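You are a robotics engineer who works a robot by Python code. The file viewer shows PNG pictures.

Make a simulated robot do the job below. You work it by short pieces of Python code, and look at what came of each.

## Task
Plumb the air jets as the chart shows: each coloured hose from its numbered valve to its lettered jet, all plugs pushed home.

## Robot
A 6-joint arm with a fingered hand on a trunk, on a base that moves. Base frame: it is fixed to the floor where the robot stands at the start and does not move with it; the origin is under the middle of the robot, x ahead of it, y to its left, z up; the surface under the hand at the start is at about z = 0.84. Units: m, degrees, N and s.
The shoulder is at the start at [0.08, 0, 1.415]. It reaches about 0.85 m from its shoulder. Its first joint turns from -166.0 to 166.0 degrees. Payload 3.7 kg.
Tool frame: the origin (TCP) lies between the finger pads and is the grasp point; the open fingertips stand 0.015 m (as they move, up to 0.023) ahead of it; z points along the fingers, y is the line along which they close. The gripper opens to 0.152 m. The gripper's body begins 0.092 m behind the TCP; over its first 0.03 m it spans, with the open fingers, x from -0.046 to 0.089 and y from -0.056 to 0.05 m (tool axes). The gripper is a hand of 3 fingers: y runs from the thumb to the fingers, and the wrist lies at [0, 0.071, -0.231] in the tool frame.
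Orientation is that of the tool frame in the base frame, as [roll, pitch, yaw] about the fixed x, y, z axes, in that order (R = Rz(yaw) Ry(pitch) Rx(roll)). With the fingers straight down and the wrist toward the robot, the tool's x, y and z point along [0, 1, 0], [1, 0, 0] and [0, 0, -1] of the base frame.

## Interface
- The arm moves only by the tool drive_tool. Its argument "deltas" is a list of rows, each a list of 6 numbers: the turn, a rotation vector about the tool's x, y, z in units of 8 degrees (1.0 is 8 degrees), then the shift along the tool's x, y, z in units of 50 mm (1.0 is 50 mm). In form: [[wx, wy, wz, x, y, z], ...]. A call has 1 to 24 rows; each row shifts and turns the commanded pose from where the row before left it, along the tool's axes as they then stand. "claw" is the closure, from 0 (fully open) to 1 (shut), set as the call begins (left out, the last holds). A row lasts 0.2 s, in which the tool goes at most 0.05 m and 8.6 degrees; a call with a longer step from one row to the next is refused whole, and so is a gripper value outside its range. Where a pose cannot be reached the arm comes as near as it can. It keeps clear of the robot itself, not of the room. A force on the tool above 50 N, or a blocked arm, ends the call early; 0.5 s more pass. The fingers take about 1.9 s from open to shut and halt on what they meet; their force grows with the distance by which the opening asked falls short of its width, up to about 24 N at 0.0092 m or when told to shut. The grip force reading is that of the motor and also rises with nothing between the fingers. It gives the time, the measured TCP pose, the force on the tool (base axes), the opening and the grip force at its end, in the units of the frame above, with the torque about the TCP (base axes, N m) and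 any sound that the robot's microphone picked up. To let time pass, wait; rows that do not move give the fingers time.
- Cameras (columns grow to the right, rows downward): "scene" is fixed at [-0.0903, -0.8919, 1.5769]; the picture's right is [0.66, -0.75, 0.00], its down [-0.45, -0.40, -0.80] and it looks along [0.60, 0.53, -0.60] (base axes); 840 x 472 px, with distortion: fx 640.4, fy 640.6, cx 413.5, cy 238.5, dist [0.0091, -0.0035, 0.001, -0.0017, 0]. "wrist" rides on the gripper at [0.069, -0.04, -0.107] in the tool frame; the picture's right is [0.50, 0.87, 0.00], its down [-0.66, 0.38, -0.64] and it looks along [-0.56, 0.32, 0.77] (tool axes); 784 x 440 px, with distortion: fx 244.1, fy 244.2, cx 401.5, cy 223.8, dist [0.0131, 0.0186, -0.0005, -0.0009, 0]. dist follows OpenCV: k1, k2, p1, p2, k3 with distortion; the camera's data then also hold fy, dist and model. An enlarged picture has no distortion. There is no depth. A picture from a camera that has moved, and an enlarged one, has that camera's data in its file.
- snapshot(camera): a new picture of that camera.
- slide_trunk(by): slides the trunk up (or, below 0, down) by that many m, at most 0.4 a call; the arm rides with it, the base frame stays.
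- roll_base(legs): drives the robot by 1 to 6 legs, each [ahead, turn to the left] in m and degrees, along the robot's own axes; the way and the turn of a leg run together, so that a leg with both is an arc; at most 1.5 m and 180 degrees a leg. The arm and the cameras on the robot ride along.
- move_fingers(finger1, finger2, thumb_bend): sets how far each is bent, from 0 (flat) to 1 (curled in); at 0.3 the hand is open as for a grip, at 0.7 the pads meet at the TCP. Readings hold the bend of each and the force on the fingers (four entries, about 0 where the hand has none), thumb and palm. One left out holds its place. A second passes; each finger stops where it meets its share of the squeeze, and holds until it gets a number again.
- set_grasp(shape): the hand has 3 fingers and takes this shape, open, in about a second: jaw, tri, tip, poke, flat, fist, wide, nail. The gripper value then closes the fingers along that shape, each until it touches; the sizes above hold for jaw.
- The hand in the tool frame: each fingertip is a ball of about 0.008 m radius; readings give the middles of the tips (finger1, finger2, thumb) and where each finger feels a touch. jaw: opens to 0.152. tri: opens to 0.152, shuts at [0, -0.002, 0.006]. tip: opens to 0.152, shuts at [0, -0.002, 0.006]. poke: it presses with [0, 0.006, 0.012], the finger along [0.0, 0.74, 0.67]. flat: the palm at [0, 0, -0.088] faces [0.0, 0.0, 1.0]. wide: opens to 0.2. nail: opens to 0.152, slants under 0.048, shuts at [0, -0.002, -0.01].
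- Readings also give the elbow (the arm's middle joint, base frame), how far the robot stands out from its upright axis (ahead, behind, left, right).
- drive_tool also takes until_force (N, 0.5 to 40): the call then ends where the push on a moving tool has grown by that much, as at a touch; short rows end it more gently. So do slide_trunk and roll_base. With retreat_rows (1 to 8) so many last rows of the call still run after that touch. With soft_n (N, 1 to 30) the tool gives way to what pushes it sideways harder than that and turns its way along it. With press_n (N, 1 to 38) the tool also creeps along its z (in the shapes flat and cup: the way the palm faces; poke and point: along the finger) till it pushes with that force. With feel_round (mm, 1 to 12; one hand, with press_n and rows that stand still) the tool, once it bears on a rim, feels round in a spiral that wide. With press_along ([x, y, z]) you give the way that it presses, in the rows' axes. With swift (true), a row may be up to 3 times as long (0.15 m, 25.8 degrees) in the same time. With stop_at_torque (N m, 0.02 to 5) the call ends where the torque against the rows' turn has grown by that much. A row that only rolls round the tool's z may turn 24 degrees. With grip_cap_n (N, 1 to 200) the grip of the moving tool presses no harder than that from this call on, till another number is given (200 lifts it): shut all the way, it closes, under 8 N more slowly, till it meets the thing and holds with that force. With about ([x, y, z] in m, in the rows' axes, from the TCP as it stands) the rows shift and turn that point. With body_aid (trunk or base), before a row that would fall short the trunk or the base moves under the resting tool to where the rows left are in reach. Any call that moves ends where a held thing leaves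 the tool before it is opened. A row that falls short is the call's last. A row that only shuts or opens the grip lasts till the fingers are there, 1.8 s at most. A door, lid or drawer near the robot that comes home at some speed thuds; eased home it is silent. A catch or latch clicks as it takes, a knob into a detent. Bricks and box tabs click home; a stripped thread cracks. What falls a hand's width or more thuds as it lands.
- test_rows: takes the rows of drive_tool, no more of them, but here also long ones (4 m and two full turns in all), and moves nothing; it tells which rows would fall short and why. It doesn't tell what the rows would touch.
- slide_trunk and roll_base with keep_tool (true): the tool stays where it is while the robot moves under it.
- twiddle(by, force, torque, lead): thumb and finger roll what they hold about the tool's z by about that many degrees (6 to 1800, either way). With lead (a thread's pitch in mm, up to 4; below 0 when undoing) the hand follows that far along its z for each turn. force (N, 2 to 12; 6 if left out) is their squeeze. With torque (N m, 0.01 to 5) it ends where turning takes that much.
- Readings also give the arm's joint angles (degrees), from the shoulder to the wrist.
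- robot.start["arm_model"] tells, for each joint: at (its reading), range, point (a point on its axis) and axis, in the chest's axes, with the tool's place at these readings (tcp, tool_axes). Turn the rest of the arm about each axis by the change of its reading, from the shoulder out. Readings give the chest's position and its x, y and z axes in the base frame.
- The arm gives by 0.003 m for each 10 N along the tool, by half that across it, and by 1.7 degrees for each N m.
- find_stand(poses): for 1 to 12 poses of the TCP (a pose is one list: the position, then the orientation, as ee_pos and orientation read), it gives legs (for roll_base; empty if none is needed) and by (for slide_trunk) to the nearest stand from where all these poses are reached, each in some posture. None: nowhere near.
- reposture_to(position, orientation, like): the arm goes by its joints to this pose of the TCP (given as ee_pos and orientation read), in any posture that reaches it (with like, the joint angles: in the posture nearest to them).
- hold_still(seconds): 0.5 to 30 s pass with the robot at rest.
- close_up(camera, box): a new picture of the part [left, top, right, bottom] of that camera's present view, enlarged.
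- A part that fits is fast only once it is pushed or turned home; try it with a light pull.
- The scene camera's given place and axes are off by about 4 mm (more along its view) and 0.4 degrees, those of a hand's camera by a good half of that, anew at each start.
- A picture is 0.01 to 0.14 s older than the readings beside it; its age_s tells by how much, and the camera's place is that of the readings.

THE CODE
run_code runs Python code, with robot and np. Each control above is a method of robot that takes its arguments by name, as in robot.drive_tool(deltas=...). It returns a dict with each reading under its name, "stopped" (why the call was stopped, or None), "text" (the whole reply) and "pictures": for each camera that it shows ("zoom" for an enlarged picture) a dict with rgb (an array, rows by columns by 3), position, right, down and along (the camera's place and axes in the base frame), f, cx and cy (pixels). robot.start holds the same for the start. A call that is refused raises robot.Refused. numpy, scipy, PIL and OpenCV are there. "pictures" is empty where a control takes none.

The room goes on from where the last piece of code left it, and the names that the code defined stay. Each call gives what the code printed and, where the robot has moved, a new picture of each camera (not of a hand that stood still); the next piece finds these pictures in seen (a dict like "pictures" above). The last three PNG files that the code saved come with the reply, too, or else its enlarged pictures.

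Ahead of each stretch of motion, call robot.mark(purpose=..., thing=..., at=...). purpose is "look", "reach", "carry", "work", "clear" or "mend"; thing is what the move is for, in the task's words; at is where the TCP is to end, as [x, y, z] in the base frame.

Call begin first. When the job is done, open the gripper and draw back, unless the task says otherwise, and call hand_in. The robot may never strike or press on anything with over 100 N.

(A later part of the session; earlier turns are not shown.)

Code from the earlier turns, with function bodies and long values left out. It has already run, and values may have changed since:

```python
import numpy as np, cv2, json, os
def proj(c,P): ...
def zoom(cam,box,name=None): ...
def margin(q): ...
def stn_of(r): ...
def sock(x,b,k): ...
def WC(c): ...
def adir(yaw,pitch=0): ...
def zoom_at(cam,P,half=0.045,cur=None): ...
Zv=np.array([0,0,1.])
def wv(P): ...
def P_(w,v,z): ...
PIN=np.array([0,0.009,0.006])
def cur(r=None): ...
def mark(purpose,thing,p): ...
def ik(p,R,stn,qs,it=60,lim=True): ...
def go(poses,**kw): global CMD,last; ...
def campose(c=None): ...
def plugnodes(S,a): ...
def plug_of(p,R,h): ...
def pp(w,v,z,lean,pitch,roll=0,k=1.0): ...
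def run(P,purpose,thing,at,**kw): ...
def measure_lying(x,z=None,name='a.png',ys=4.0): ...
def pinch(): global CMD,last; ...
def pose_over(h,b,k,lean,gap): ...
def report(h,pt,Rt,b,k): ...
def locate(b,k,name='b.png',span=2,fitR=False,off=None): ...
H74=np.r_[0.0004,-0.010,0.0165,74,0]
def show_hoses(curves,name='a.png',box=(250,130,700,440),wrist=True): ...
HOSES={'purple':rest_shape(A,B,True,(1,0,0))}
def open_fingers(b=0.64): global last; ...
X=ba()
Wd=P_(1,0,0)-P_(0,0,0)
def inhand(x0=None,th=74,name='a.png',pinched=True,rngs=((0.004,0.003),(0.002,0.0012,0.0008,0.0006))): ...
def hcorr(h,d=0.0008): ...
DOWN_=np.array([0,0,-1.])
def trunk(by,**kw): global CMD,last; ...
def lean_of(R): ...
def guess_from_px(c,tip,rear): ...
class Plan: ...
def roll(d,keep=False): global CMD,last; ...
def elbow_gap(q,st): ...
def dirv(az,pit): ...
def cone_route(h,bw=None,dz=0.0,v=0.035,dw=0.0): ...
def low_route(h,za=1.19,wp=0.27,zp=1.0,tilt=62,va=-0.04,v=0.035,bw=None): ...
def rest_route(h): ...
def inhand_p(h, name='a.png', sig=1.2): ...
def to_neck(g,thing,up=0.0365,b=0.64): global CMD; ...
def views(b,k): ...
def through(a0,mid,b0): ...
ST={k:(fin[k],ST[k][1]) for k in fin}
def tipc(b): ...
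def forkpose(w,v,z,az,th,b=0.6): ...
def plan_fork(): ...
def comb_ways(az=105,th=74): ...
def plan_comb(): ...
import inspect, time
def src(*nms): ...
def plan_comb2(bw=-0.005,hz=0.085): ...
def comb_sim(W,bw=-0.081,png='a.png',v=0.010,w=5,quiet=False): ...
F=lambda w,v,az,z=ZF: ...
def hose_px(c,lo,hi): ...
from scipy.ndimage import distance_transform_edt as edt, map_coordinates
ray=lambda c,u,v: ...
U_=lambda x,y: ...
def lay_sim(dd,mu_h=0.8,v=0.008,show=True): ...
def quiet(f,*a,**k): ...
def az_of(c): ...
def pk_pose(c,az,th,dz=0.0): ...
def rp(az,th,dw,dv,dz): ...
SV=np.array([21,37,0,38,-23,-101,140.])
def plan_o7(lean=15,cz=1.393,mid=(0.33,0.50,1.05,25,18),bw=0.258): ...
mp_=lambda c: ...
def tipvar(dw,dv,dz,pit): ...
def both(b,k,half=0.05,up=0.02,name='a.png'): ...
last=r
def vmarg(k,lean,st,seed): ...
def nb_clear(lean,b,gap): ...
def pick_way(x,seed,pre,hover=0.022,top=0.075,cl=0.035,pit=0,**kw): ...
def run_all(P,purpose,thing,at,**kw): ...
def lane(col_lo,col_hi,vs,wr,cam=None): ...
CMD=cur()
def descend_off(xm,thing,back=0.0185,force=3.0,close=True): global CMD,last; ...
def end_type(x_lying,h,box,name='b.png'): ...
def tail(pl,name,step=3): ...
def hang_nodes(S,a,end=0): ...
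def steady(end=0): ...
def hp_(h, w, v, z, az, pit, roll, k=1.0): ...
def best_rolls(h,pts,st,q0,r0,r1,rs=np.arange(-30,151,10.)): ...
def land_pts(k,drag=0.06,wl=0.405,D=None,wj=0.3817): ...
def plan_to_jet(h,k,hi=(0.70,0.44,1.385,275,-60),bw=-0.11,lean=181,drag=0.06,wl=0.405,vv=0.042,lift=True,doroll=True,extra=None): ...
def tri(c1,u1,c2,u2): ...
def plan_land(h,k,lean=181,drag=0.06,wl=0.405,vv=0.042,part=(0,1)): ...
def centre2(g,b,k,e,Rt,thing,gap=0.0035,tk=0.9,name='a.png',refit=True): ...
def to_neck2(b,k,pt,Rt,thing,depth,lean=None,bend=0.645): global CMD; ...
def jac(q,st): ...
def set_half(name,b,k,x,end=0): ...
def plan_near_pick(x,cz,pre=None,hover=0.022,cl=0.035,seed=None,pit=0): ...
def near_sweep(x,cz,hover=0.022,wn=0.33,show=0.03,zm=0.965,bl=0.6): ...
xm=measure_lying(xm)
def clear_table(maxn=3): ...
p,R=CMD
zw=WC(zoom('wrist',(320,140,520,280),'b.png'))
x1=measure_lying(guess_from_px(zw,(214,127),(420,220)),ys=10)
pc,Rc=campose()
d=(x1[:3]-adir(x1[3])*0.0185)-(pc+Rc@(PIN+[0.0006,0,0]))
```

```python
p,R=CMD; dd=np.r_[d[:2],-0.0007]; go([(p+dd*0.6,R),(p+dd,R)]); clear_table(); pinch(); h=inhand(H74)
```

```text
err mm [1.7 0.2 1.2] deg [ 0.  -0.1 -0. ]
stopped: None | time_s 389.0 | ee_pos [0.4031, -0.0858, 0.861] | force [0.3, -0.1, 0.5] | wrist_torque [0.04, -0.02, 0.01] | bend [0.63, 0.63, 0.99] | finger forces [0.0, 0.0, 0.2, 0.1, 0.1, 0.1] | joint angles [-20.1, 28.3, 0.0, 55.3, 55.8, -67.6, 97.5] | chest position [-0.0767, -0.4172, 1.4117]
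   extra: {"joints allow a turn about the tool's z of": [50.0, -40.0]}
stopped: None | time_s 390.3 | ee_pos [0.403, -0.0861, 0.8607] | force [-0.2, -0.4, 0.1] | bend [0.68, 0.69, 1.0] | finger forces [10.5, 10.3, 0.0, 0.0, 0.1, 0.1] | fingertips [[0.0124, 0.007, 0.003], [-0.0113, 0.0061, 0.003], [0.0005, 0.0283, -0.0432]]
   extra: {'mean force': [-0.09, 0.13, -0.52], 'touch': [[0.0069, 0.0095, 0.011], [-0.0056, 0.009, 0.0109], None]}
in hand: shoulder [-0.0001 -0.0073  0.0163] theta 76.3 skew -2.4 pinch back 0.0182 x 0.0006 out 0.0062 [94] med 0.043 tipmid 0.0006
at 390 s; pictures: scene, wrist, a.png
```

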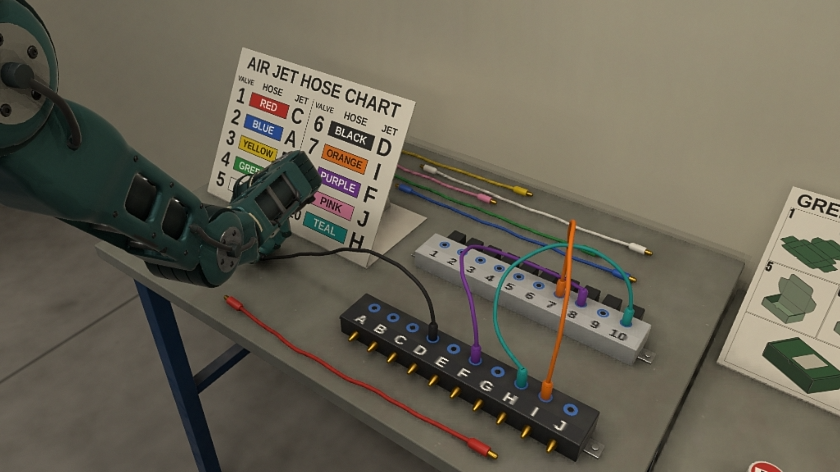

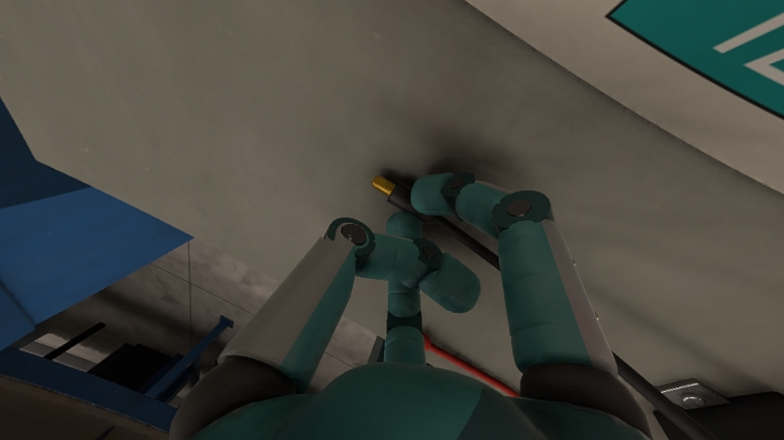

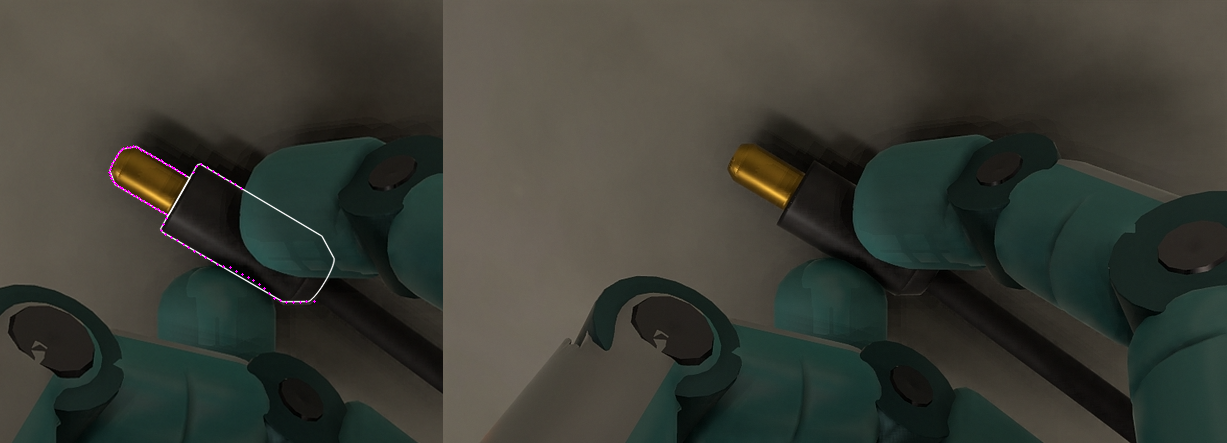

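```python
_src=inspect.getsource(descend_off).replace("""    for i in range(2):
        if max(last['finger forces'][:2])>0.6: p,R=CMD; go([(p+[0,0,0.0009],R)])
""","    clear_table()\n"); exec(_src)
def clear_table(maxn=4):
    for i in range(maxn):
        t=last.get('touch')
        if (not t or (t[0] is None and t[1] is None)) and max(last['finger forces'][:2])<0.35: return
        p,R=CMD; go([(p+[0,0,0.0007],R)])
hb=h.copy(); HOSES.pop('black',None); S1,a1=plug_of(*cur(),hb); Qb=ST['black'][0].copy(); Qb[-3:]=plugnodes(S1,a1)[::-1]; ST['black']=(Qb,(1,0))
def plan_to_valve(h,k,lean,cz,up=0.05,mid=(0.305,0.43,1.07,28,16),bw=0.259,off=-0.012,gap=0.003,via=None,first=True):
    pl=Plan([.69,.69,1])
    if first:
        pl.trunk(cz+up); c=wv(pl.pose[0]+pl.pose[1]@PIN); az=(lean_of(pl.pose[1])-180)%360
        via=[pp(c[0]-0.01,c[1]+0.25*(mid[1]-c[1]),1.0,az-0.2*(az-mid[3]),5),pp(0.5*(c[0]+mid[0])-0.005,c[1]+0.62*(mid[1]-c[1]),mid[2]-0.005,az-0.6*(az-mid[3]),11)] if via is None else via
        pl.arm(via+[pp(*mid)],v=0.045,w=8).roll(bw)
    ph,Rh=pose_over(h,1,k,lean,gap+up); ph=ph+Wd*off
    pl.way((ph,Rh),SV,zmin=0.93,cl=0.02,mgn=5).trunk(cz); print('elbow %.3f'%min(elbow_gap(f_[3],f_[4]) for f_ in pl.fr),pl.ok); return pl
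pl=plan_to_valve(hb,5,20,1.412); pl.show(hb,3); fin=pl.sim(ST,'black',1,hb)
```

```text
ride {'table': (0.013, 'f2.tip')} 
rows 10 ikerr 0.0000 margin 11 (9, [9, 10, 129, 24, -104, 155]) max dq 13 end [9, 10, 129, 24, -104, 155] {}
ride {} 
rows 12 ikerr 0.0000 margin 5 (6, [9, 22, 84, -3, -110, 148]) max dq 9 end [12, 32, 41, -21, -103, 150] {'h_purple': (0.0101, 'f2.1', 11), 'h_orange': (0.0119, 'f1.1', 11)}
ride {'valves': (0.017, 'f3.0'), 'coils': (0.003, 'f3.0'), 'plug7': (0.013, 'f1.tip'), 'h_teal': (0.028, 'f1.1'), 'h_purple': (-0.01, 'f2.1'), 'h_orange': (0.011, 'f1.1')} 
elbow 0.234 True
0.0 [0.393 0.116 0.847] [ 0.01 -1.    0.04] 267 [-20  28  55  56 -68  97]
0.6 [0.393 0.116 0.872] [ 0.01 -1.    0.04] 267 [-20  28  55  56 -68  97]
1.1 [0.393 0.116 0.897] [ 0.01 -1.    0.04] 267 [-20  28  55  56 -68  97]
1.9 [0.389 0.155 0.947] [ 0.12 -0.99 -0.01] 261 [-17  22  78  48 -76 114]
2.5 [0.369 0.253 1.028] [ 0.43 -0.9  -0.1 ] 244 [-10  16 109  36 -91 139]
3.1 [0.336 0.366 1.058] [ 0.73 -0.65 -0.2 ] 225 [   2   12  125   28 -101  152]
4.0 [0.319 0.422 1.06 ] [ 0.84 -0.49 -0.24] 168 [   9   10  129   24 -104  155]
4.6 [0.347 0.423 1.06 ] [ 0.84 -0.49 -0.24] 170 [   9   10  129   24 -104  155]
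5.2 [0.417 0.423 1.06 ] [ 0.84 -0.49 -0.24] 170 [   9   10  129   24 -104  155]
5.8 [0.508 0.424 1.06 ] [ 0.84 -0.49 -0.24] 170 [   9   10  129   24 -104  155]
6.3 [0.599 0.425 1.06 ] [ 0.84 -0.49 -0.24] 170 [   9   10  129   24 -104  155]
6.9 [0.669 0.425 1.06 ] [ 0.84 -0.49 -0.24] 170 [   9   10  129   24 -104  155]
7.5 [0.697 0.426 1.06 ] [ 0.84 -0.49 -0.24] 170 [   9   10  129   24 -104  155]
8.3 [0.689 0.449 1.038] [ 0.8  -0.45 -0.4 ] 24 [   9   13  121   19 -108  154]
8.9 [0.667 0.495 0.988] [ 0.64 -0.32 -0.7 ] 22 [   9   18  100    6 -110  150]
9.5 [0.632 0.546 0.965] [ 0.37 -0.17 -0.91] 21 [  10   25   75   -7 -110  147]
10.1 [0.583 0.583 0.951] [ 0.06 -0.03 -1.  ] 20 [  12   30   48  -19 -106  148]
11.0 [0.569 0.587 0.94 ] [ 0. -0. -1.] 20 [  12   32   41  -21 -103  150]
11.6 [0.569 0.587 0.906] [ 0. -0. -1.] 20 [  12   32   41  -21 -103  150]
12.3 [0.569 0.587 0.893] [ 0. -0. -1.] 20 [  12   32   41  -21 -103  150]
  touches: {'teal/orange': (0.0, 11.5), 'purple/orange': (0.0, 13.8), 'black/f1.1': (2.5, 2.9), 'black/f1.tip': (2.9, 5.3), 'purple/black': (3.0, 13.8), 'black/f2.tip': (3.4, 5.0), 'teal/black': (5.7, 13.8), 'orange/black': (8.8, 13.8), 'teal/purple': (11.4, 13.8)} T 12.3
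at 390 s; pictures: a.png
```

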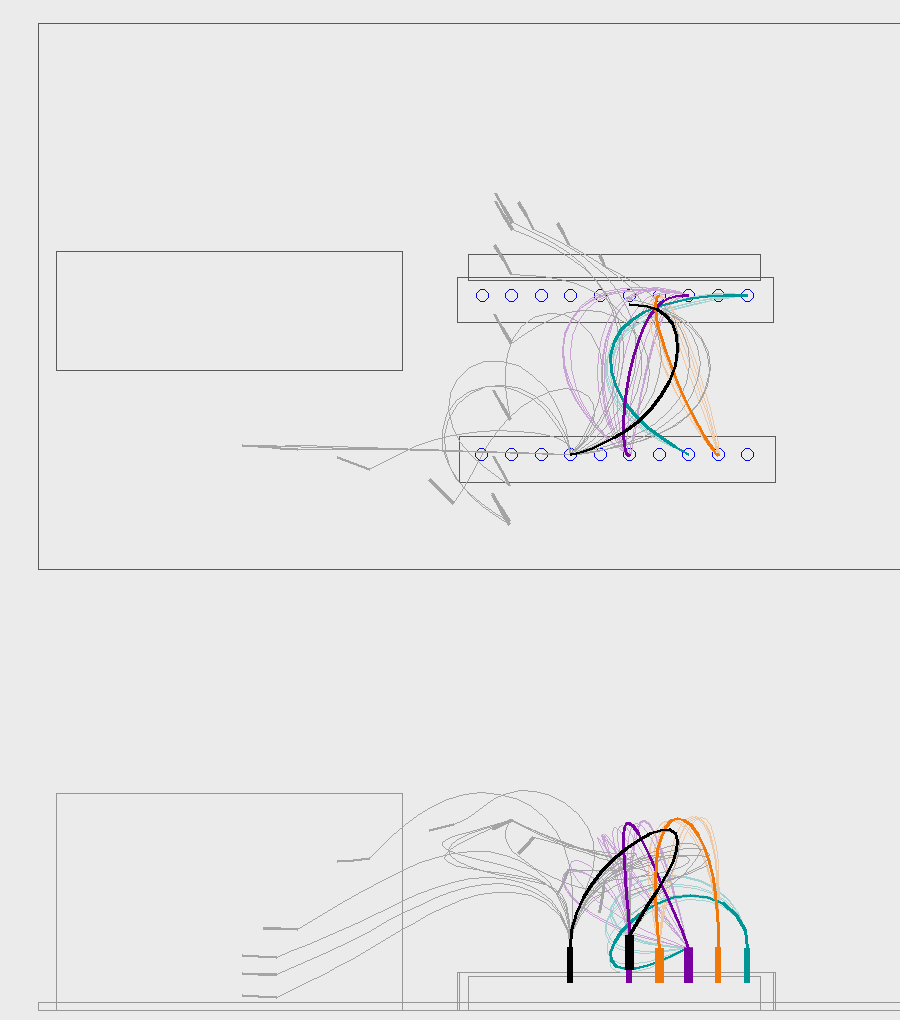

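```python
for mid in ((0.285,0.37,1.15,35,-8),(0.29,0.42,1.17,30,-12)):
    c=wv(CMD[0]+CMD[1]@PIN)
    via=[pp(0.375,0.17,1.02,80,-3),pp(0.335,0.5*(0.17+mid[1])-0.01,mid[2]-0.03,58,-6)]
    pl=plan_to_valve(hb,5,20,1.412,mid=mid,via=via); fin=pl.sim(ST,'black',1,hb,png='a.png' if mid[1]<0.4 else 'b.png')
    print([round(float(np.linalg.norm(c_[-3]-c_[2])),2) for c_ in pl.rec['black'][::3]])
```

```text
ride {'table': (0.013, 'f2.tip')} 
rows 10 ikerr 0.0000 margin -3 (9, [14, 3, 150, 43, -97, 160]) max dq 13 end [14, 3, 150, 43, -97, 160] {}
ride {} 
rows 15 ikerr 0.0000 margin -0 (0, [13, 5, 147, 41, -100, 160]) max dq 10 end [12, 32, 41, -21, -103, 150] {'h_purple': (0.0101, 'f2.1', 14), 'h_orange': (0.0119, 'f1.1', 14)}
ride {'valves': (0.017, 'f3.0'), 'coils': (0.003, 'f3.0'), 'plug7': (0.013, 'f1.tip'), 'h_teal': (0.028, 'f1.1'), 'h_purple': (-0.01, 'f2.1'), 'h_orange': (0.011, 'f1.1')} 
elbow 0.194 False
  touches: {'teal/orange': (0.0, 14.4), 'purple/orange': (0.0, 14.4), 'purple/black': (5.2, 10.8), 'orange/black': (9.3, 14.4), 'teal/black': (9.9, 14.4), 'purple/f2.1': (11.8, 14.4)} T 12.9 
[0.37, 0.37, 0.37, 0.36, 0.33, 0.31, 0.29, 0.29, 0.28, 0.27, 0.3, 0.34, 0.38, 0.38, 0.35, 0.31, 0.28, 0.26, 0.22, 0.21, 0.21, 0.2, 0.2, 0.2, 0.2]
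ride {'table': (0.013, 'f2.tip')} 
rows 12 ikerr 0.0000 margin -3 (11, [27, 6, 150, 52, -98, 160]) max dq 12 end [27, 6, 150, 52, -98, 160] {}
ride {} 
rows 15 ikerr 0.0000 margin -1 (0, [26, 7, 148, 49, -101, 159]) max dq 9 end [12, 32, 41, -21, -103, 150] {'h_purple': (0.0101, 'f2.1', 14), 'h_orange': (0.0119, 'f1.1', 14)}
ride {'valves': (0.017, 'f3.0'), 'coils': (0.003, 'f3.0'), 'plug7': (0.013, 'f1.tip'), 'h_teal': (0.028, 'f1.1'), 'h_purple': (-0.01, 'f2.1'), 'h_orange': (0.011, 'f1.1')} 
elbow 0.201 False
  touches: {'teal/orange': (0.0, 12.7), 'purple/orange': (0.0, 14.8), 'purple/black': (5.7, 14.8), 'teal/purple': (9.3, 14.8), 'orange/black': (9.4, 14.8), 'teal/black': (10.5, 14.8)} T 13.3 
[0.37, 0.37, 0.37, 0.36, 0.33, 0.31, 0.29, 0.29, 0.28, 0.27, 0.27, 0.31, 0.36, 0.38, 0.38, 0.34, 0.29, 0.27, 0.25, 0.21, 0.21, 0.2, 0.2, 0.2, 0.2]
at 390 s; pictures: a.png, b.png
```

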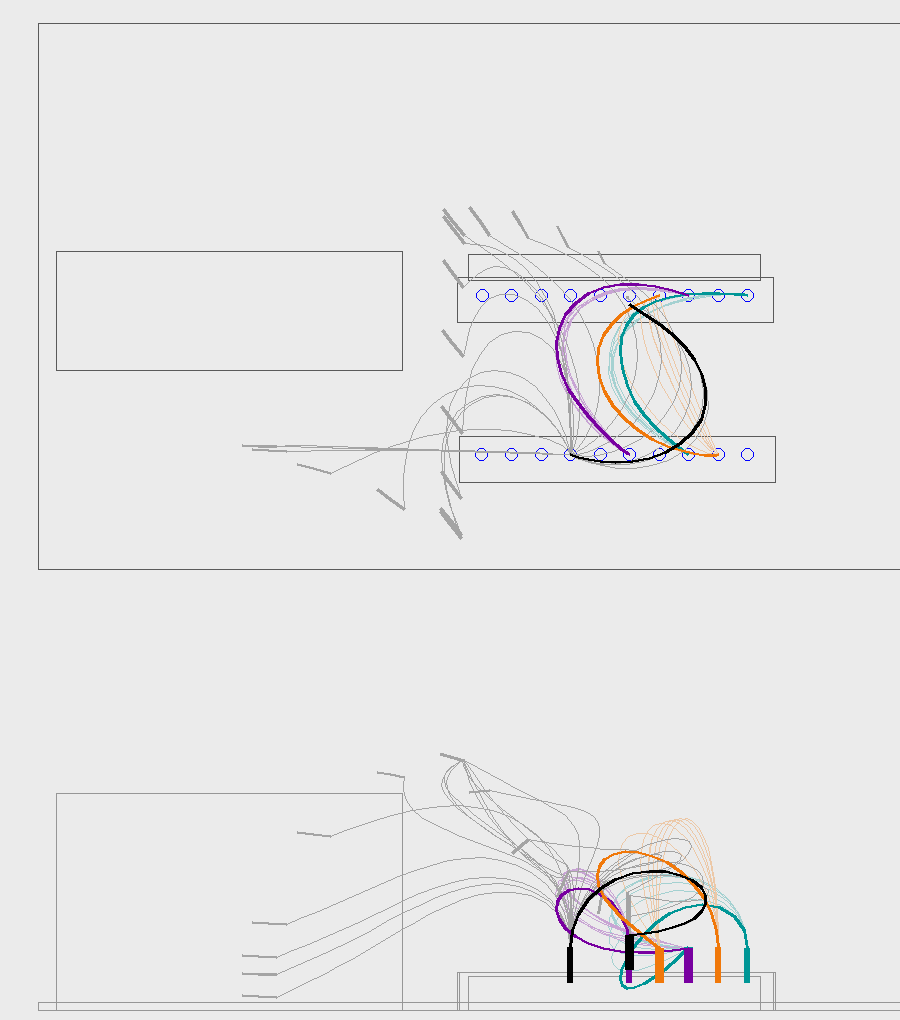

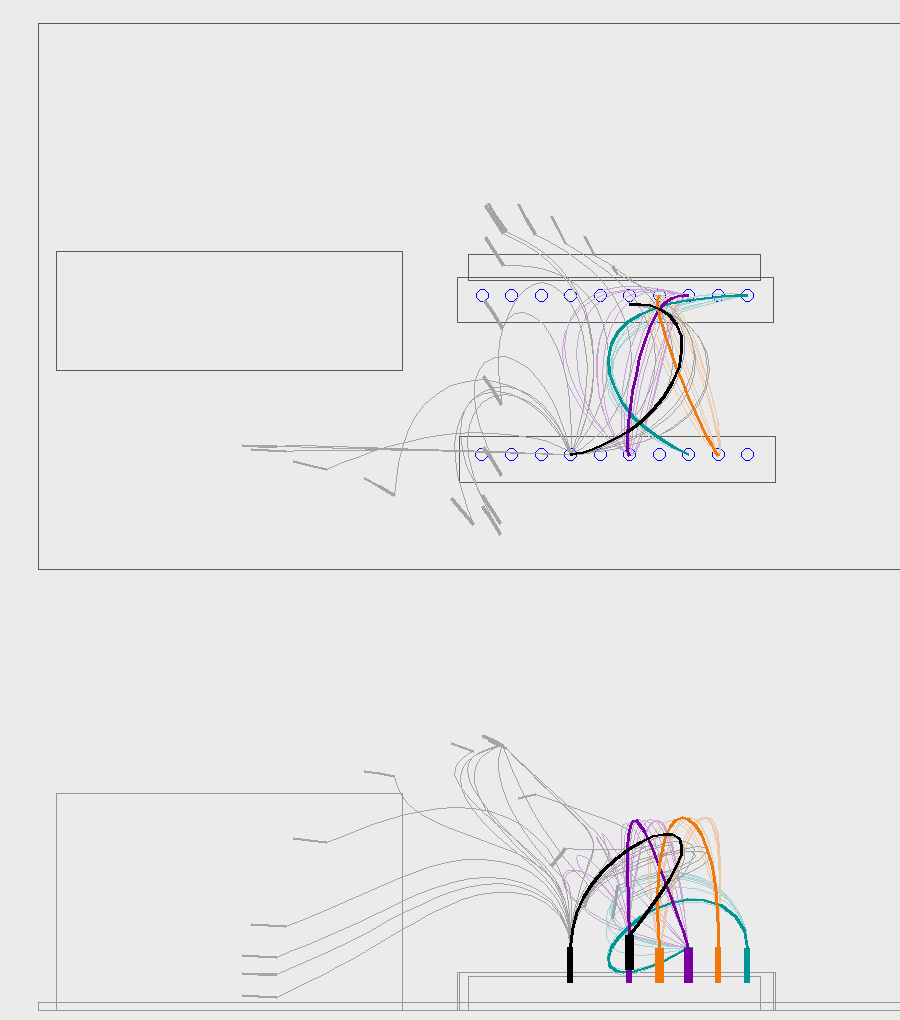

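```python
for mid in ((0.315,0.43,1.135,30,0),(0.315,0.44,1.12,30,4)):
    via=[pp(0.38,0.17,1.015,80,-2),pp(0.35,0.5*(0.17+mid[1])-0.01,mid[2]-0.02,58,0)]
    pl=plan_to_valve(hb,5,20,1.412,mid=mid,via=via); fin=pl.sim(ST,'black',1,hb,png='a.png' if mid[2]>1.13 else 'b.png')
    print([round(float(np.linalg.norm(c_[-3]-c_[2])),2) for c_ in pl.rec['black'][::3]])
```

```text
ride {'table': (0.013, 'f2.tip')} 
rows 11 ikerr 0.0000 margin 8 (10, [18, 11, 139, 40, -103, 158]) max dq 13 end [18, 11, 139, 40, -103, 158] {}
ride {} 
rows 14 ikerr 0.0000 margin 5 (6, [12, 20, 98, 7, -110, 148]) max dq 9 end [12, 32, 41, -21, -103, 150] {'h_purple': (0.0101, 'f2.1', 13), 'h_orange': (0.0119, 'f1.1', 13)}
ride {'valves': (0.017, 'f3.0'), 'coils': (0.003, 'f3.0'), 'plug7': (0.013, 'f1.tip'), 'h_teal': (0.028, 'f1.1'), 'h_purple': (-0.01, 'f2.1'), 'h_orange': (0.011, 'f1.1')} 
elbow 0.236 True
  touches: {'teal/orange': (0.0, 14.4), 'purple/orange': (0.0, 14.4), 'purple/black': (5.2, 14.4), 'orange/black': (9.3, 14.4), 'teal/purple': (9.5, 9.7), 'teal/black': (10.4, 14.4)} T 12.9 
[0.37, 0.37, 0.37, 0.36, 0.32, 0.28, 0.25, 0.25, 0.24, 0.23, 0.26, 0.31, 0.36, 0.38, 0.37, 0.33, 0.29, 0.26, 0.22, 0.21, 0.21, 0.2, 0.2, 0.2, 0.2]
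ride {'table': (0.013, 'f2.tip')} 
rows 11 ikerr 0.0000 margin 11 (10, [18, 12, 136, 38, -104, 156]) max dq 12 end [18, 12, 136, 38, -104, 156] {}
ride {} 
rows 13 ikerr 0.0000 margin 5 (5, [12, 20, 100, 8, -110, 148]) max dq 9 end [12, 32, 41, -21, -103, 150] {'h_purple': (0.0101, 'f2.1', 12), 'h_orange': (0.0119, 'f1.1', 12)}
ride {'valves': (0.017, 'f3.0'), 'coils': (0.003, 'f3.0'), 'plug7': (0.013, 'f1.tip'), 'h_teal': (0.028, 'f1.1'), 'h_purple': (-0.01, 'f2.1'), 'h_orange': (0.011, 'f1.1')} 
elbow 0.240 True
  touches: {'teal/orange': (0.0, 14.2), 'purple/orange': (0.0, 14.2), 'black/f2.tip': (3.7, 4.7), 'purple/black': (5.2, 14.2), 'black/f1.tip': (5.3, 5.4), 'orange/black': (9.1, 14.2), 'teal/purple': (9.3, 9.5), 'teal/black': (10.2, 14.2)} T 12.7 
[0.37, 0.37, 0.37, 0.36, 0.32, 0.26, 0.23, 0.23, 0.22, 0.22, 0.25, 0.3, 0.35, 0.37, 0.36, 0.32, 0.28, 0.25, 0.21, 0.21, 0.2, 0.2, 0.2, 0.2]
at 390 s; pictures: a.png, b.png
```

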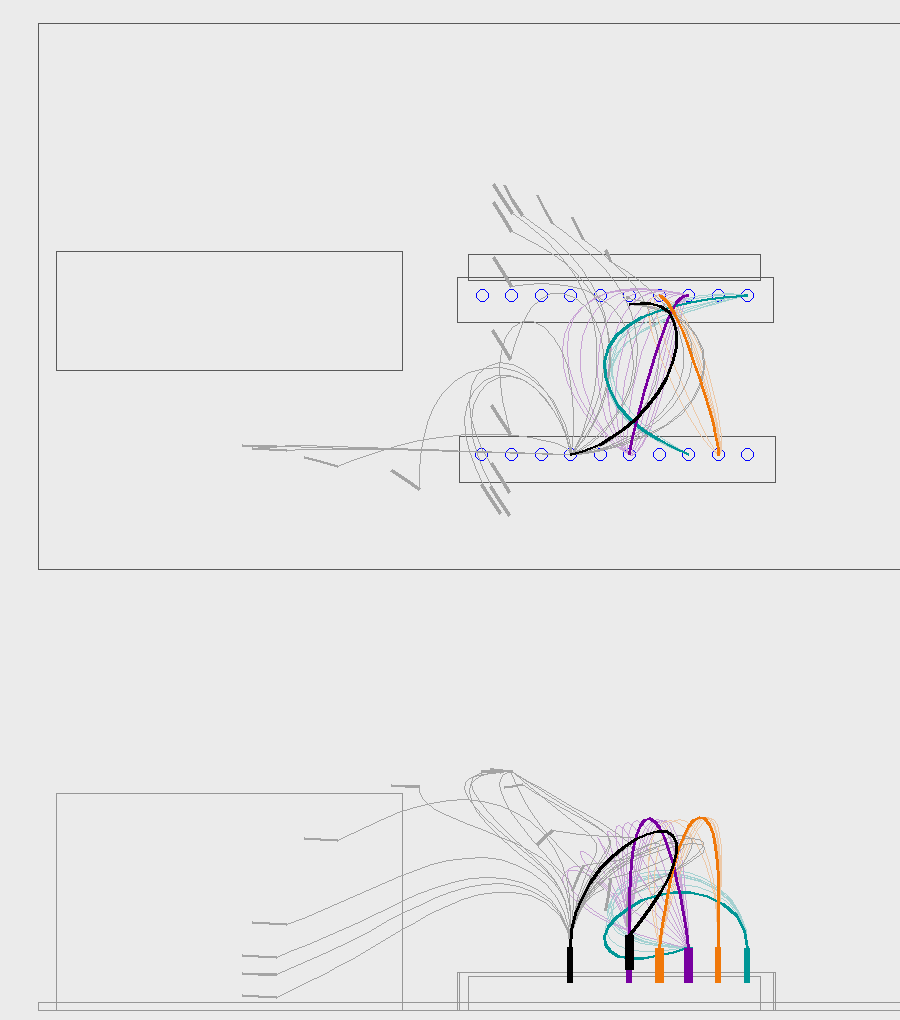

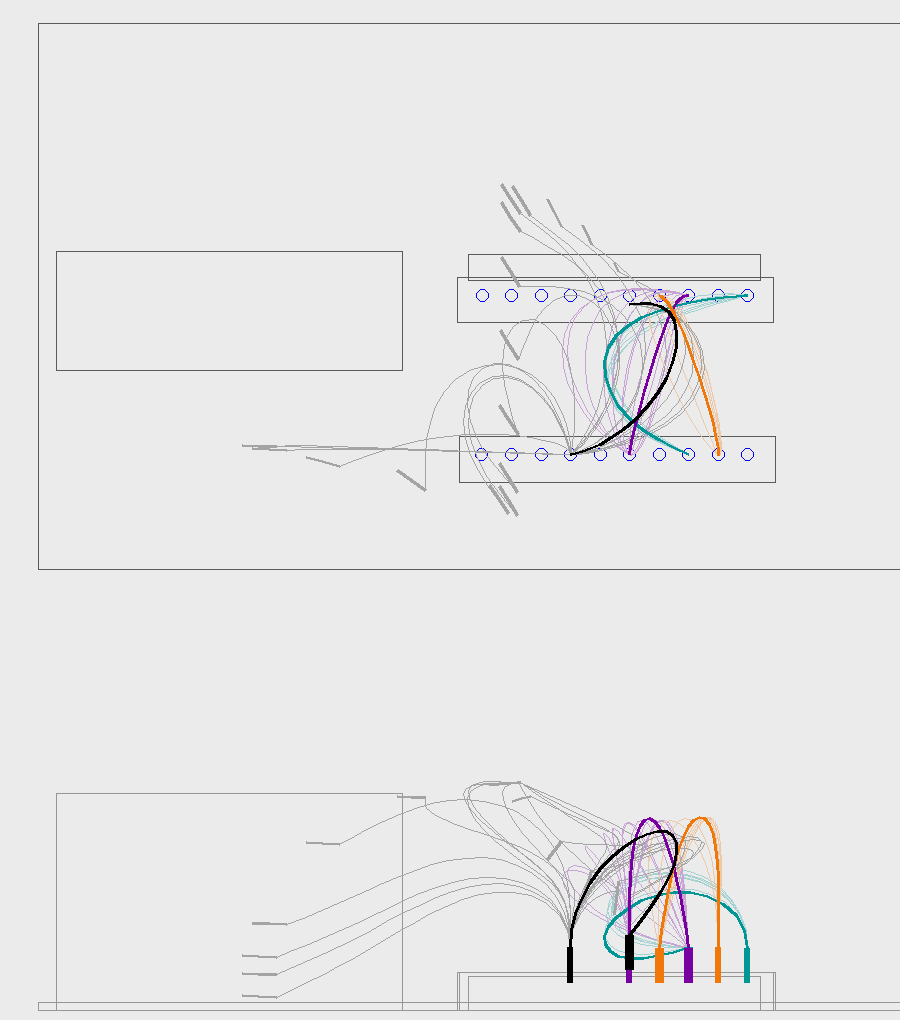

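```python
mid=(0.313,0.425,1.14,30,0); via=[pp(0.38,0.17,1.015,80,-2),pp(0.35,0.29,1.12,58,0)]
p6=pose_over(hb,1,5,20,0.003)[0]; mark('carry','black hose plug to valve 6',p6); trunk(1.462-stn_of(last)[3])
pl=Plan([.69,.69,1]); pl.arm(via+[pp(*mid)],v=0.045,w=8); assert pl.ok
run(pl.steps[0][1],'carry','black hose plug to valve 6',p6); h=inhand(hb)
```

```text
stopped: None | time_s 391.4 | ee_pos [0.4029, -0.0856, 0.9108] | force [-0.4, 0.2, -0.8] | joint angles [-20.1, 27.9, 0.0, 56.4, 55.5, -68.0, 98.2] | chest position [-0.0757, -0.4168, 1.4601]
   extra: {'touch': [[0.0063, 0.0099, 0.0101], [-0.006, 0.009, 0.011], None]}
rows 11 ikerr 0.0000 margin 6 (10, [18, 12, 141, 40, -104, 159]) max dq 13 end [18, 12, 141, 40, -104, 159] {}
  err mm [-3.4  1.7  0.5] deg [ 0.09 -0.3  -0.1 ]
stopped: None | time_s 394.2 | ee_pos [0.3573, -0.3848, 1.1487] | force [0.1, 0.7, 0.4] | wrist_torque [0.0, -0.01, -0.01] | bend [0.68, 0.69, 1.0] | finger forces [10.5, 10.6, 0.1, 0.1, 0.0, 0.0] | joint angles [17.5, 11.3, 0.0, 141.6, 39.4, -103.9, 159.5] | chest position [-0.0773, -0.4175, 1.4595]
   extra: {'touch': [[0.0079, 0.0105, 0.0105], [-0.0058, 0.0098, 0.0113], None], "joints allow a turn about the tool's z of": [10.0, -30.0]}
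in hand: shoulder [ 0.     -0.0072  0.0169] theta 74.8 skew -1.9 pinch back 0.0185 x 0.0006 out 0.0063 [94] med 0.046 tipmid 0.0006
at 394 s; pictures: scene, wrist, a.png
```

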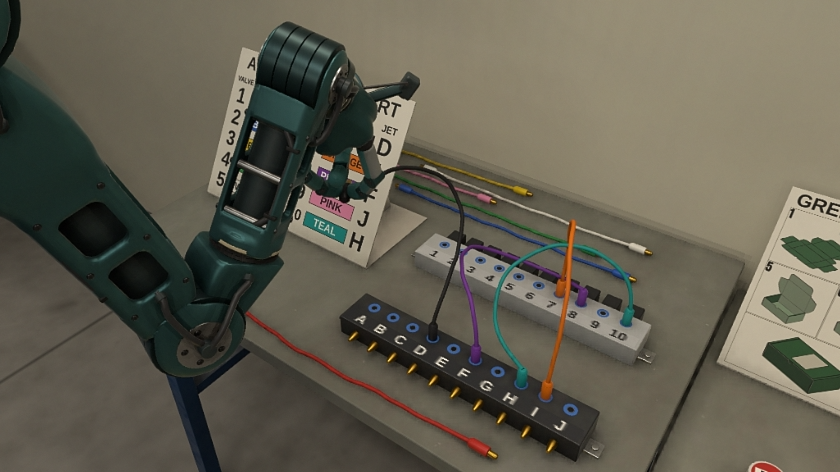

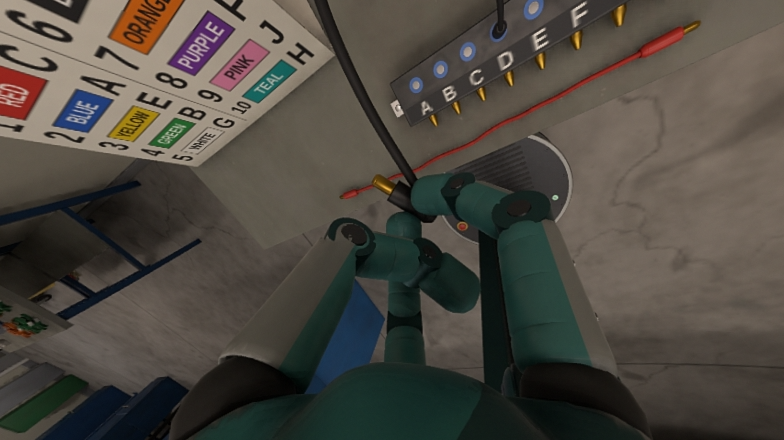

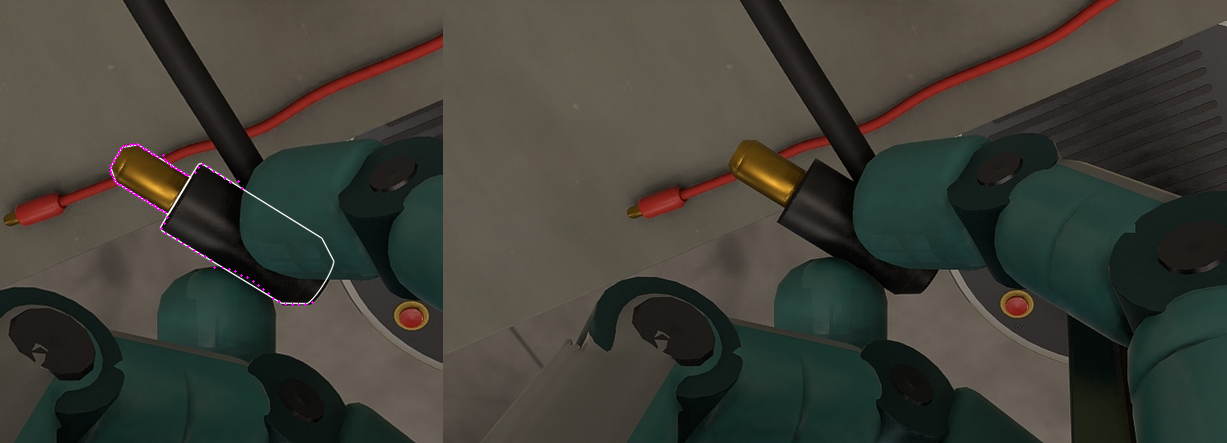

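```python
hb=h.copy(); d=0.259-wv(np.array([*stn_of(last)[:2],0]))[0]; roll(d*0.968); h=inhand(hb)
```

```text
stopped: None | time_s 396.8 | ee_pos [0.7281, -0.3478, 1.1479] | force [0.4, -0.2, -0.6] | finger forces [10.7, 10.6, 0.0, 0.0, 0.0, 0.1] | robot x, y, heading [0.2946, -0.3831, 5.5] | chest position [0.2938, -0.3802, 1.4596]
   extra: {'touch': [[0.0074, 0.0093, 0.0101], [-0.0064, 0.0085, 0.0112], None]}
  base w,v [0.2532 0.4084] heading 5.6
in hand: shoulder [ 0.     -0.0072  0.0173] theta 73.9 skew -1.8 pinch back 0.0186 x 0.0006 out 0.0064 [94] med 0.033 tipmid 0.0006
at 397 s; pictures: scene, wrist, a.png
```

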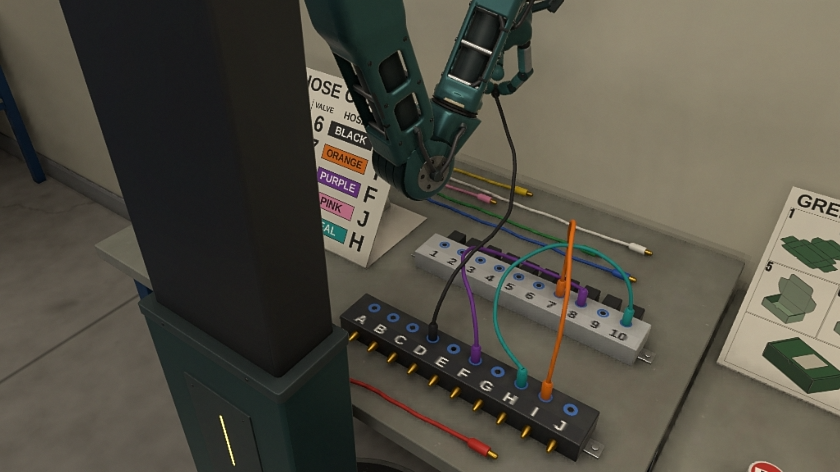

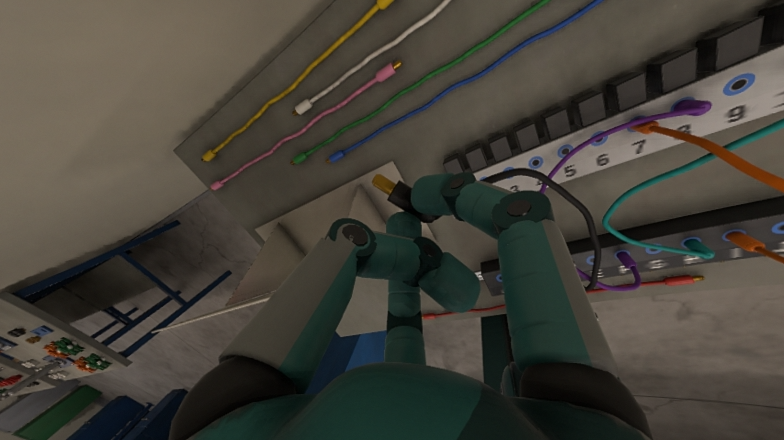

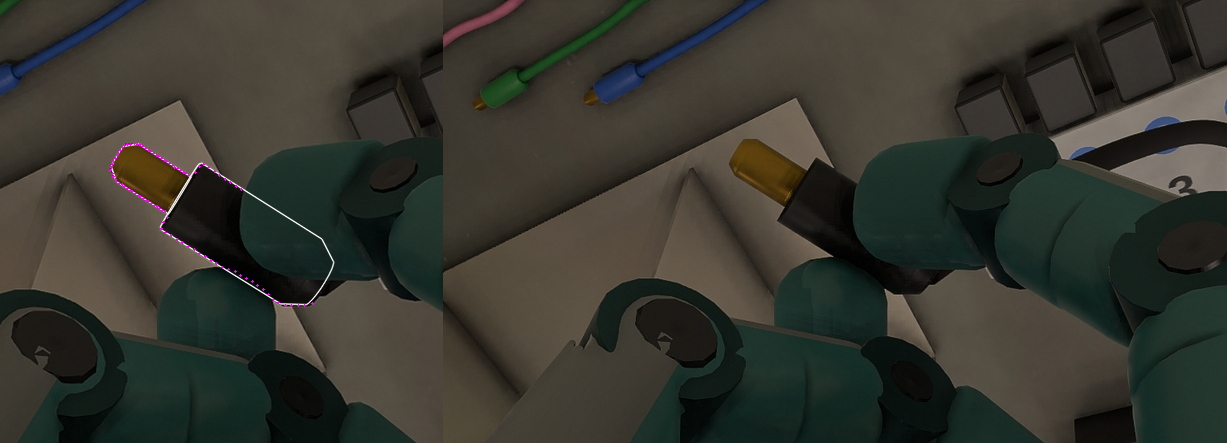

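```python
hb=h.copy(); stn=stn_of(last)
def tri_hose(maskf,zs,zw,vs,wr=(0.53,0.63),zr=(0.878,0.99),pr=True):
    ms=maskf(zs); mw=maskf(zw); ds=edt(ms)-edt(~ms); dw=edt(mw)-edt(~mw); o=[]
    for v_ in vs:
        Wg,Zg=np.meshgrid(np.arange(wr[0],wr[1],0.0005),np.arange(zr[0],zr[1],0.0005)); G=P_(0,v_,0)+np.outer(Wg.ravel(),Wd)+np.outer(Zg.ravel(),Zv)
        a=proj(zs,G); b=proj(zw,G); sc=np.minimum(map_coordinates(ds,a.T[::-1],order=1,cval=-99),20)+np.minimum(map_coordinates(dw,b.T[::-1],order=1,cval=-99),20)
        i=sc.argmax(); o.append(wv(G[i])); 
        if pr: print(v_,np.round(o[-1],4),round(sc[i],1))
    return np.array(o)
zs=zoom_at('scene',sock(X,1,5)+[0,0,0.03],0.08); zw=zoom_at('wrist',sock(X,1,5)+[0,0,0.03],0.09)
tri_hose(mp_,zs,zw,(0.62,0.60,0.587,0.57,0.55,0.53))
def vm2(h,k,lean,st,gaps=(-0.012,0.012),off=0):
    o=[]; q=SV
    for gap in gaps:
        pq=pose_over(h,1,k,lean,gap); q,e=ik(pq[0]+Wd*off,pq[1],st,q,it=25,lim=False); o.append((round(margin(q)),round(q[3])) if e<1e-3 else None)
    return o
for lean in (15,20,25):
    print(lean,[(cz,vm2(hb,5,lean,stn[:3]+(cz,),(-0.014,0.003,0.018))) for cz in (1.39,1.40,1.41,1.42)])
```

```text
0.62 [0.593 0.62  0.902] -1.7
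0.6 [0.594 0.6   0.901] 15.4
0.587 [0.5935 0.587  0.9015] 15.4
0.57 [0.5915 0.57   0.903 ] 15.4
0.55 [0.585 0.55  0.905] 7.4
0.53 [0.5755 0.53   0.915 ] 15.5
15 [(1.39, [(16, 31), (9, 41), (5, 48)]), (1.4, [(17, 20), (13, 36), (8, 44)]), (1.41, [None, (18, 29), (11, 39)]), (1.42, [None, None, (15, 33)])]
20 [(1.39, [(13, 39), (8, 47), (4, 53)]), (1.4, [(17, 33), (11, 43), (6, 49)]), (1.41, [(20, 24), (14, 38), (9, 45)]), (1.42, [None, (19, 31), (12, 40)])]
25 [(1.39, [(11, 46), (7, 52), (3, 57)]), (1.4, [(15, 41), (9, 49), (5, 54)]), (1.41, [(18, 35), (12, 44), (8, 51)]), (1.42, [(22, 27), (16, 39), (11, 47)])]
at 398 s; pictures: 856_zoom.png, 858_zoom.png
```

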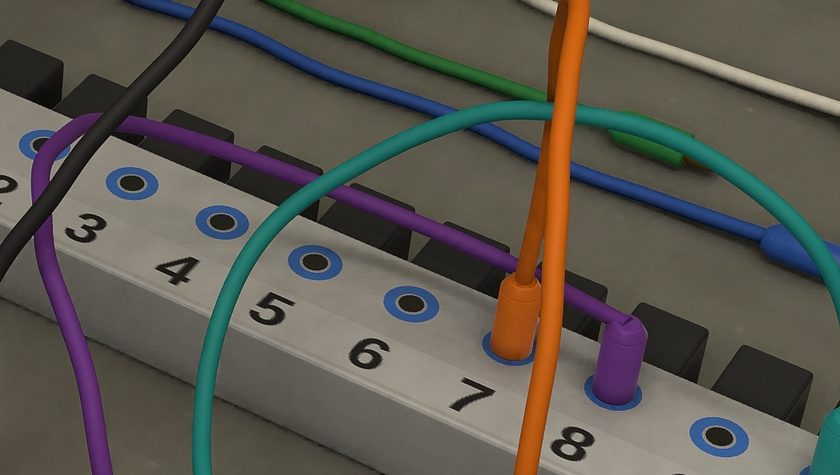

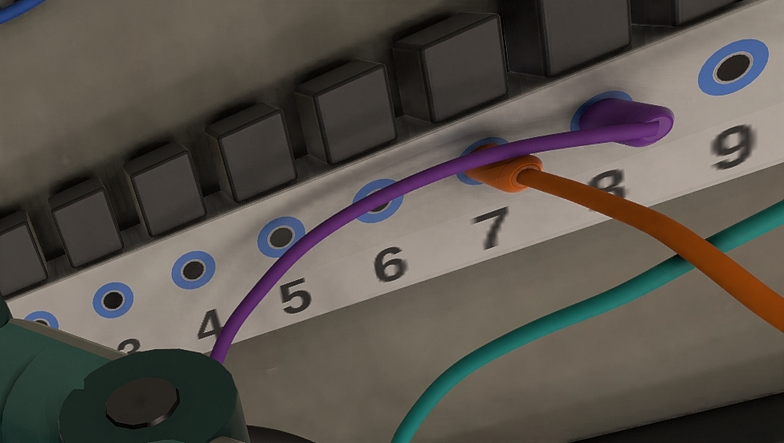

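```python
a0=plugnodes(wv(sock(X,0,5)),DOWN_); b0=plugnodes(wv(sock(X,1,7)),DOWN_)[::-1]
Qp=through(a0,np.array([[0.388,0.577,0.949],[0.425,0.532,0.982],[0.485,0.495,0.968],[0.545,0.503,0.934],[0.585,0.55,0.906],[0.5935,0.60,0.901]]),b0); HOSES['purple']=Qp
S1,a1=plug_of(*cur(),hb); Qb=through(plugnodes(wv(sock(X,0,3)),DOWN_),np.array([[0.395,0.515,0.95],[0.45,0.525,0.99],[0.53,0.525,1.005],[0.61,0.49,1.05]]),plugnodes(S1,a1)[::-1])
show_hoses([(Qp,(255,255,0)),(Qb,(0,255,255))],name='b.png',box=(380,60,680,400))
STx=dict(ST); STx['purple']=(Qp,(1,1)); STx['black']=(Qb,(1,0))
g6=hb.copy(); g6[3]=min(g6[3],72.5)
pl=plan_to_valve(g6,5,19,1.403,up=stn[3]-1.403,off=-0.006,gap=0.008,first=False); fin=pl.sim(STx,'black',1,hb); pl.show(hb,3)
```

```text
len 0.441
len 0.417
rows 14 ikerr 0.0000 margin 5 (7, [13, 23, 91, 6, -110, 150]) max dq 7 end [13, 30, 50, -19, -107, 147] {'h_teal': (0.0234, 'f1.tip', 13), 'h_orange': (0.0153, 'f1.tip', 13)}
ride {'valves': (0.028, 'f3.0'), 'coils': (0.014, 'f3.0'), 'plug7': (0.018, 'f1.tip'), 'h_teal': (0.025, 'f1.tip'), 'h_purple': (0.003, 'f1.tip'), 'h_orange': (0.013, 'f1.tip')} 
elbow 0.239 True
  touches: {'teal/orange': (0.0, 6.4), 'purple/orange': (0.0, 6.4), 'purple/black': (0.0, 0.0), 'black/upper': (0.3, 1.1), 'black/f2.tip': (2.4, 2.8), 'black/f2.1': (2.6, 6.4), 'purple/f2.tip': (3.9, 6.4), 'purple/f2.1': (4.2, 5.0)} T 4.9 
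0.0 [0.699 0.415 1.133] [ 0.85 -0.53 -0.  ] 210 [  18   12  141   39 -104  160]
0.6 [0.7   0.45  1.071] [ 0.84 -0.46 -0.28] 299 [  15   15  126   28 -108  156]
1.2 [0.684 0.491 1.01 ] [ 0.72 -0.36 -0.6 ] 12 [  14   19  105   15 -110  152]
1.8 [0.65  0.531 0.972] [ 0.49 -0.23 -0.84] 16 [  13   24   83    1 -110  149]
2.4 [0.602 0.569 0.956] [ 0.18 -0.08 -0.98] 18 [  13   29   61  -12 -109  147]
3.3 [0.575 0.587 0.955] [ 0.02 -0.01 -1.  ] 19 [  13   30   50  -19 -107  147]
3.9 [0.575 0.587 0.927] [ 0.02 -0.01 -1.  ] 19 [  13   30   50  -19 -107  147]
4.5 [0.575 0.587 0.898] [ 0.02 -0.01 -1.  ] 19 [  13   30   50  -19 -107  147]
at 398 s; pictures: b.png, a.png
```

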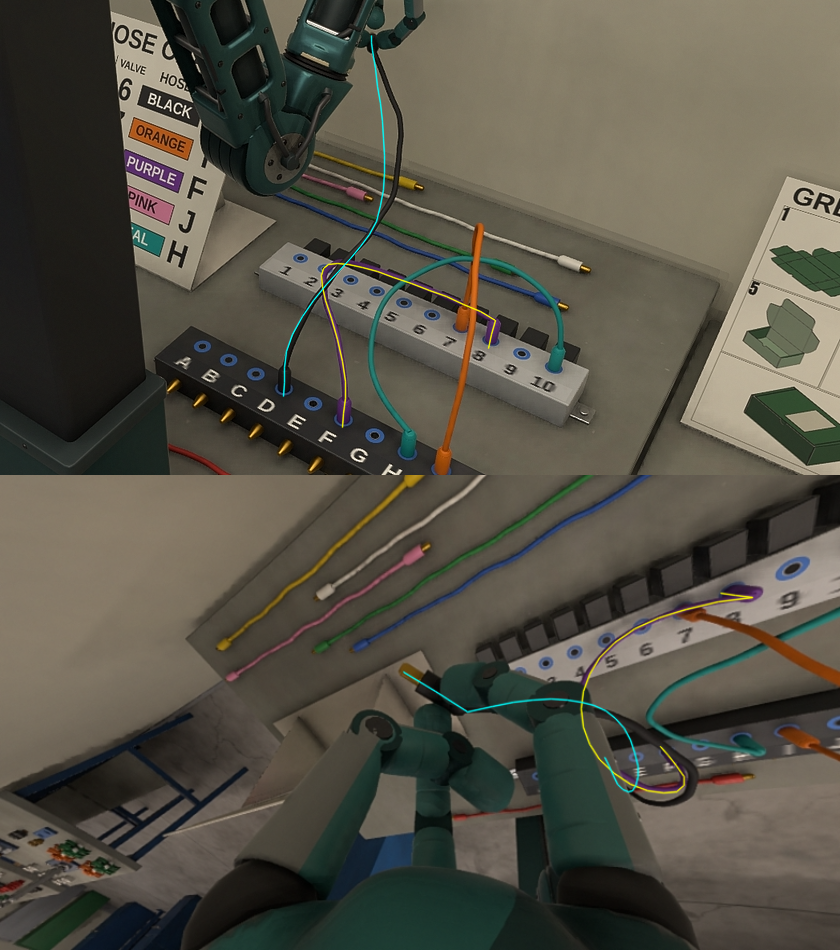

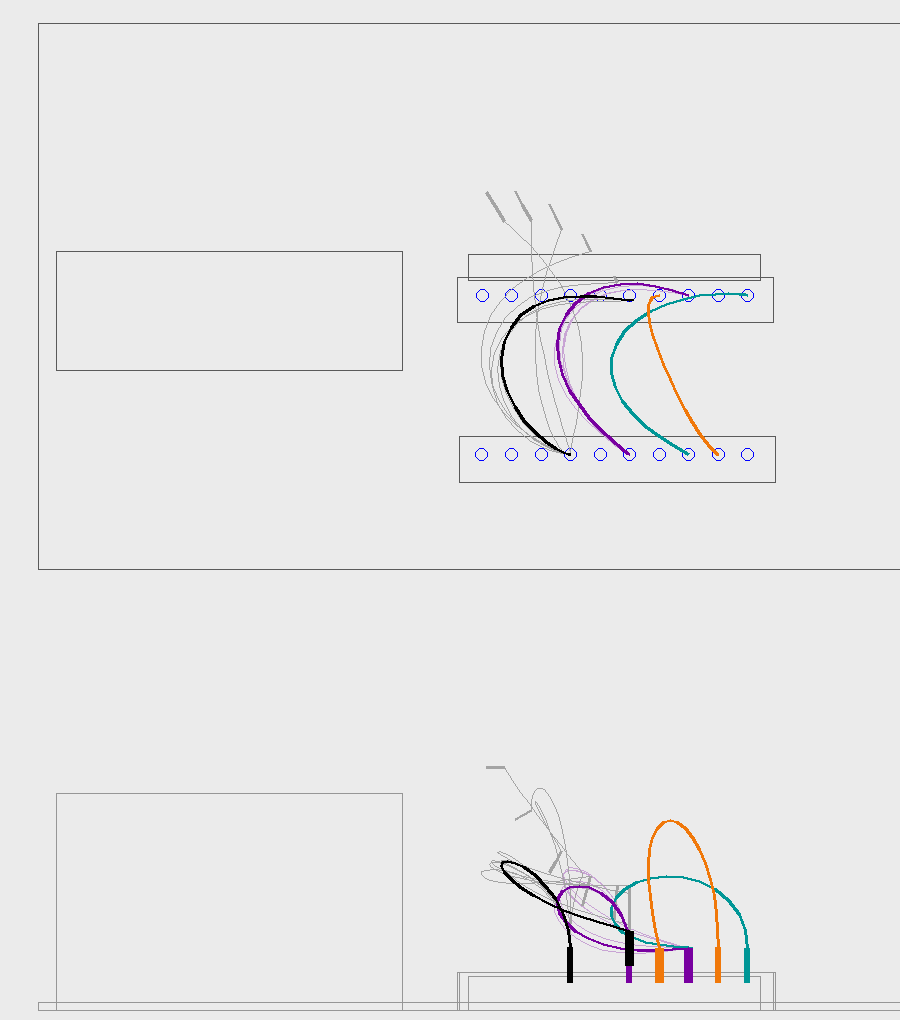

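```python
run(pl.steps[0][1],'carry','black hose plug to valve 6',p6)
h1=inhand_p(hb); pt,Rt=locate(1,5); e=report(hcorr(h1),pt,Rt,1,5)
zs=zoom_at('scene',sock(X,1,5)+[0,0,0.03],0.06); zw=zoom_at('wrist',sock(X,1,5)+[0,0,0.03],0.06); tri_hose(mp_,zs,zw,(0.60,0.587,0.57,0.55)); print(wv(pt-cur()[0]))
```

```text
err mm [ 3.7 -1.5 -0.9] deg [-0.04  0.31  0.16]
stopped: None | time_s 400.9 | ee_pos [0.6489, -0.5203, 0.9662] | force [0.3, -0.5, -0.4] | wrist_torque [0.01, 0.03, 0.01] | bend [0.68, 0.7, 1.0] | finger forces [10.7, 10.7, 0.0, 0.1, 0.1, 0.1] | joint angles [13.1, 30.7, 0.0, 48.7, -18.7, -106.5, 147.5] | chest position [0.2966, -0.381, 1.4607]
   extra: {'touch': [[0.0079, 0.0107, 0.011], [-0.0061, 0.009, 0.0129], None], "joints allow a turn about the tool's z of": [30.0, -30.0]}
in hand: shoulder [ 0.0017 -0.008   0.0155] theta 74.0 skew -1.9 back 0.0189 out 0.0045 [92] med 0.069
locate: n [40, 40, 40] med px 0.08 tool - reading mm (w,v,z) [-2.6 -2.5  0.5] deg [-0.02  0.03 -0.07] dR -0.00008
pin tip - socket (w,v,z) mm [-1.8  0.4 64.1] tilt (w,v) deg [ 1.1 -0.5]
0.6 [0.593  0.6    0.9015] 24.2
0.587 [0.5925 0.587  0.902 ] 22.9
0.57 [0.5905 0.57   0.904 ] 22.9
0.55 [0.5825 0.55   0.9065] 5.5
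[-0.0026 -0.0025  0.0005]
at 401 s; pictures: scene, wrist, a.png, b.png
```

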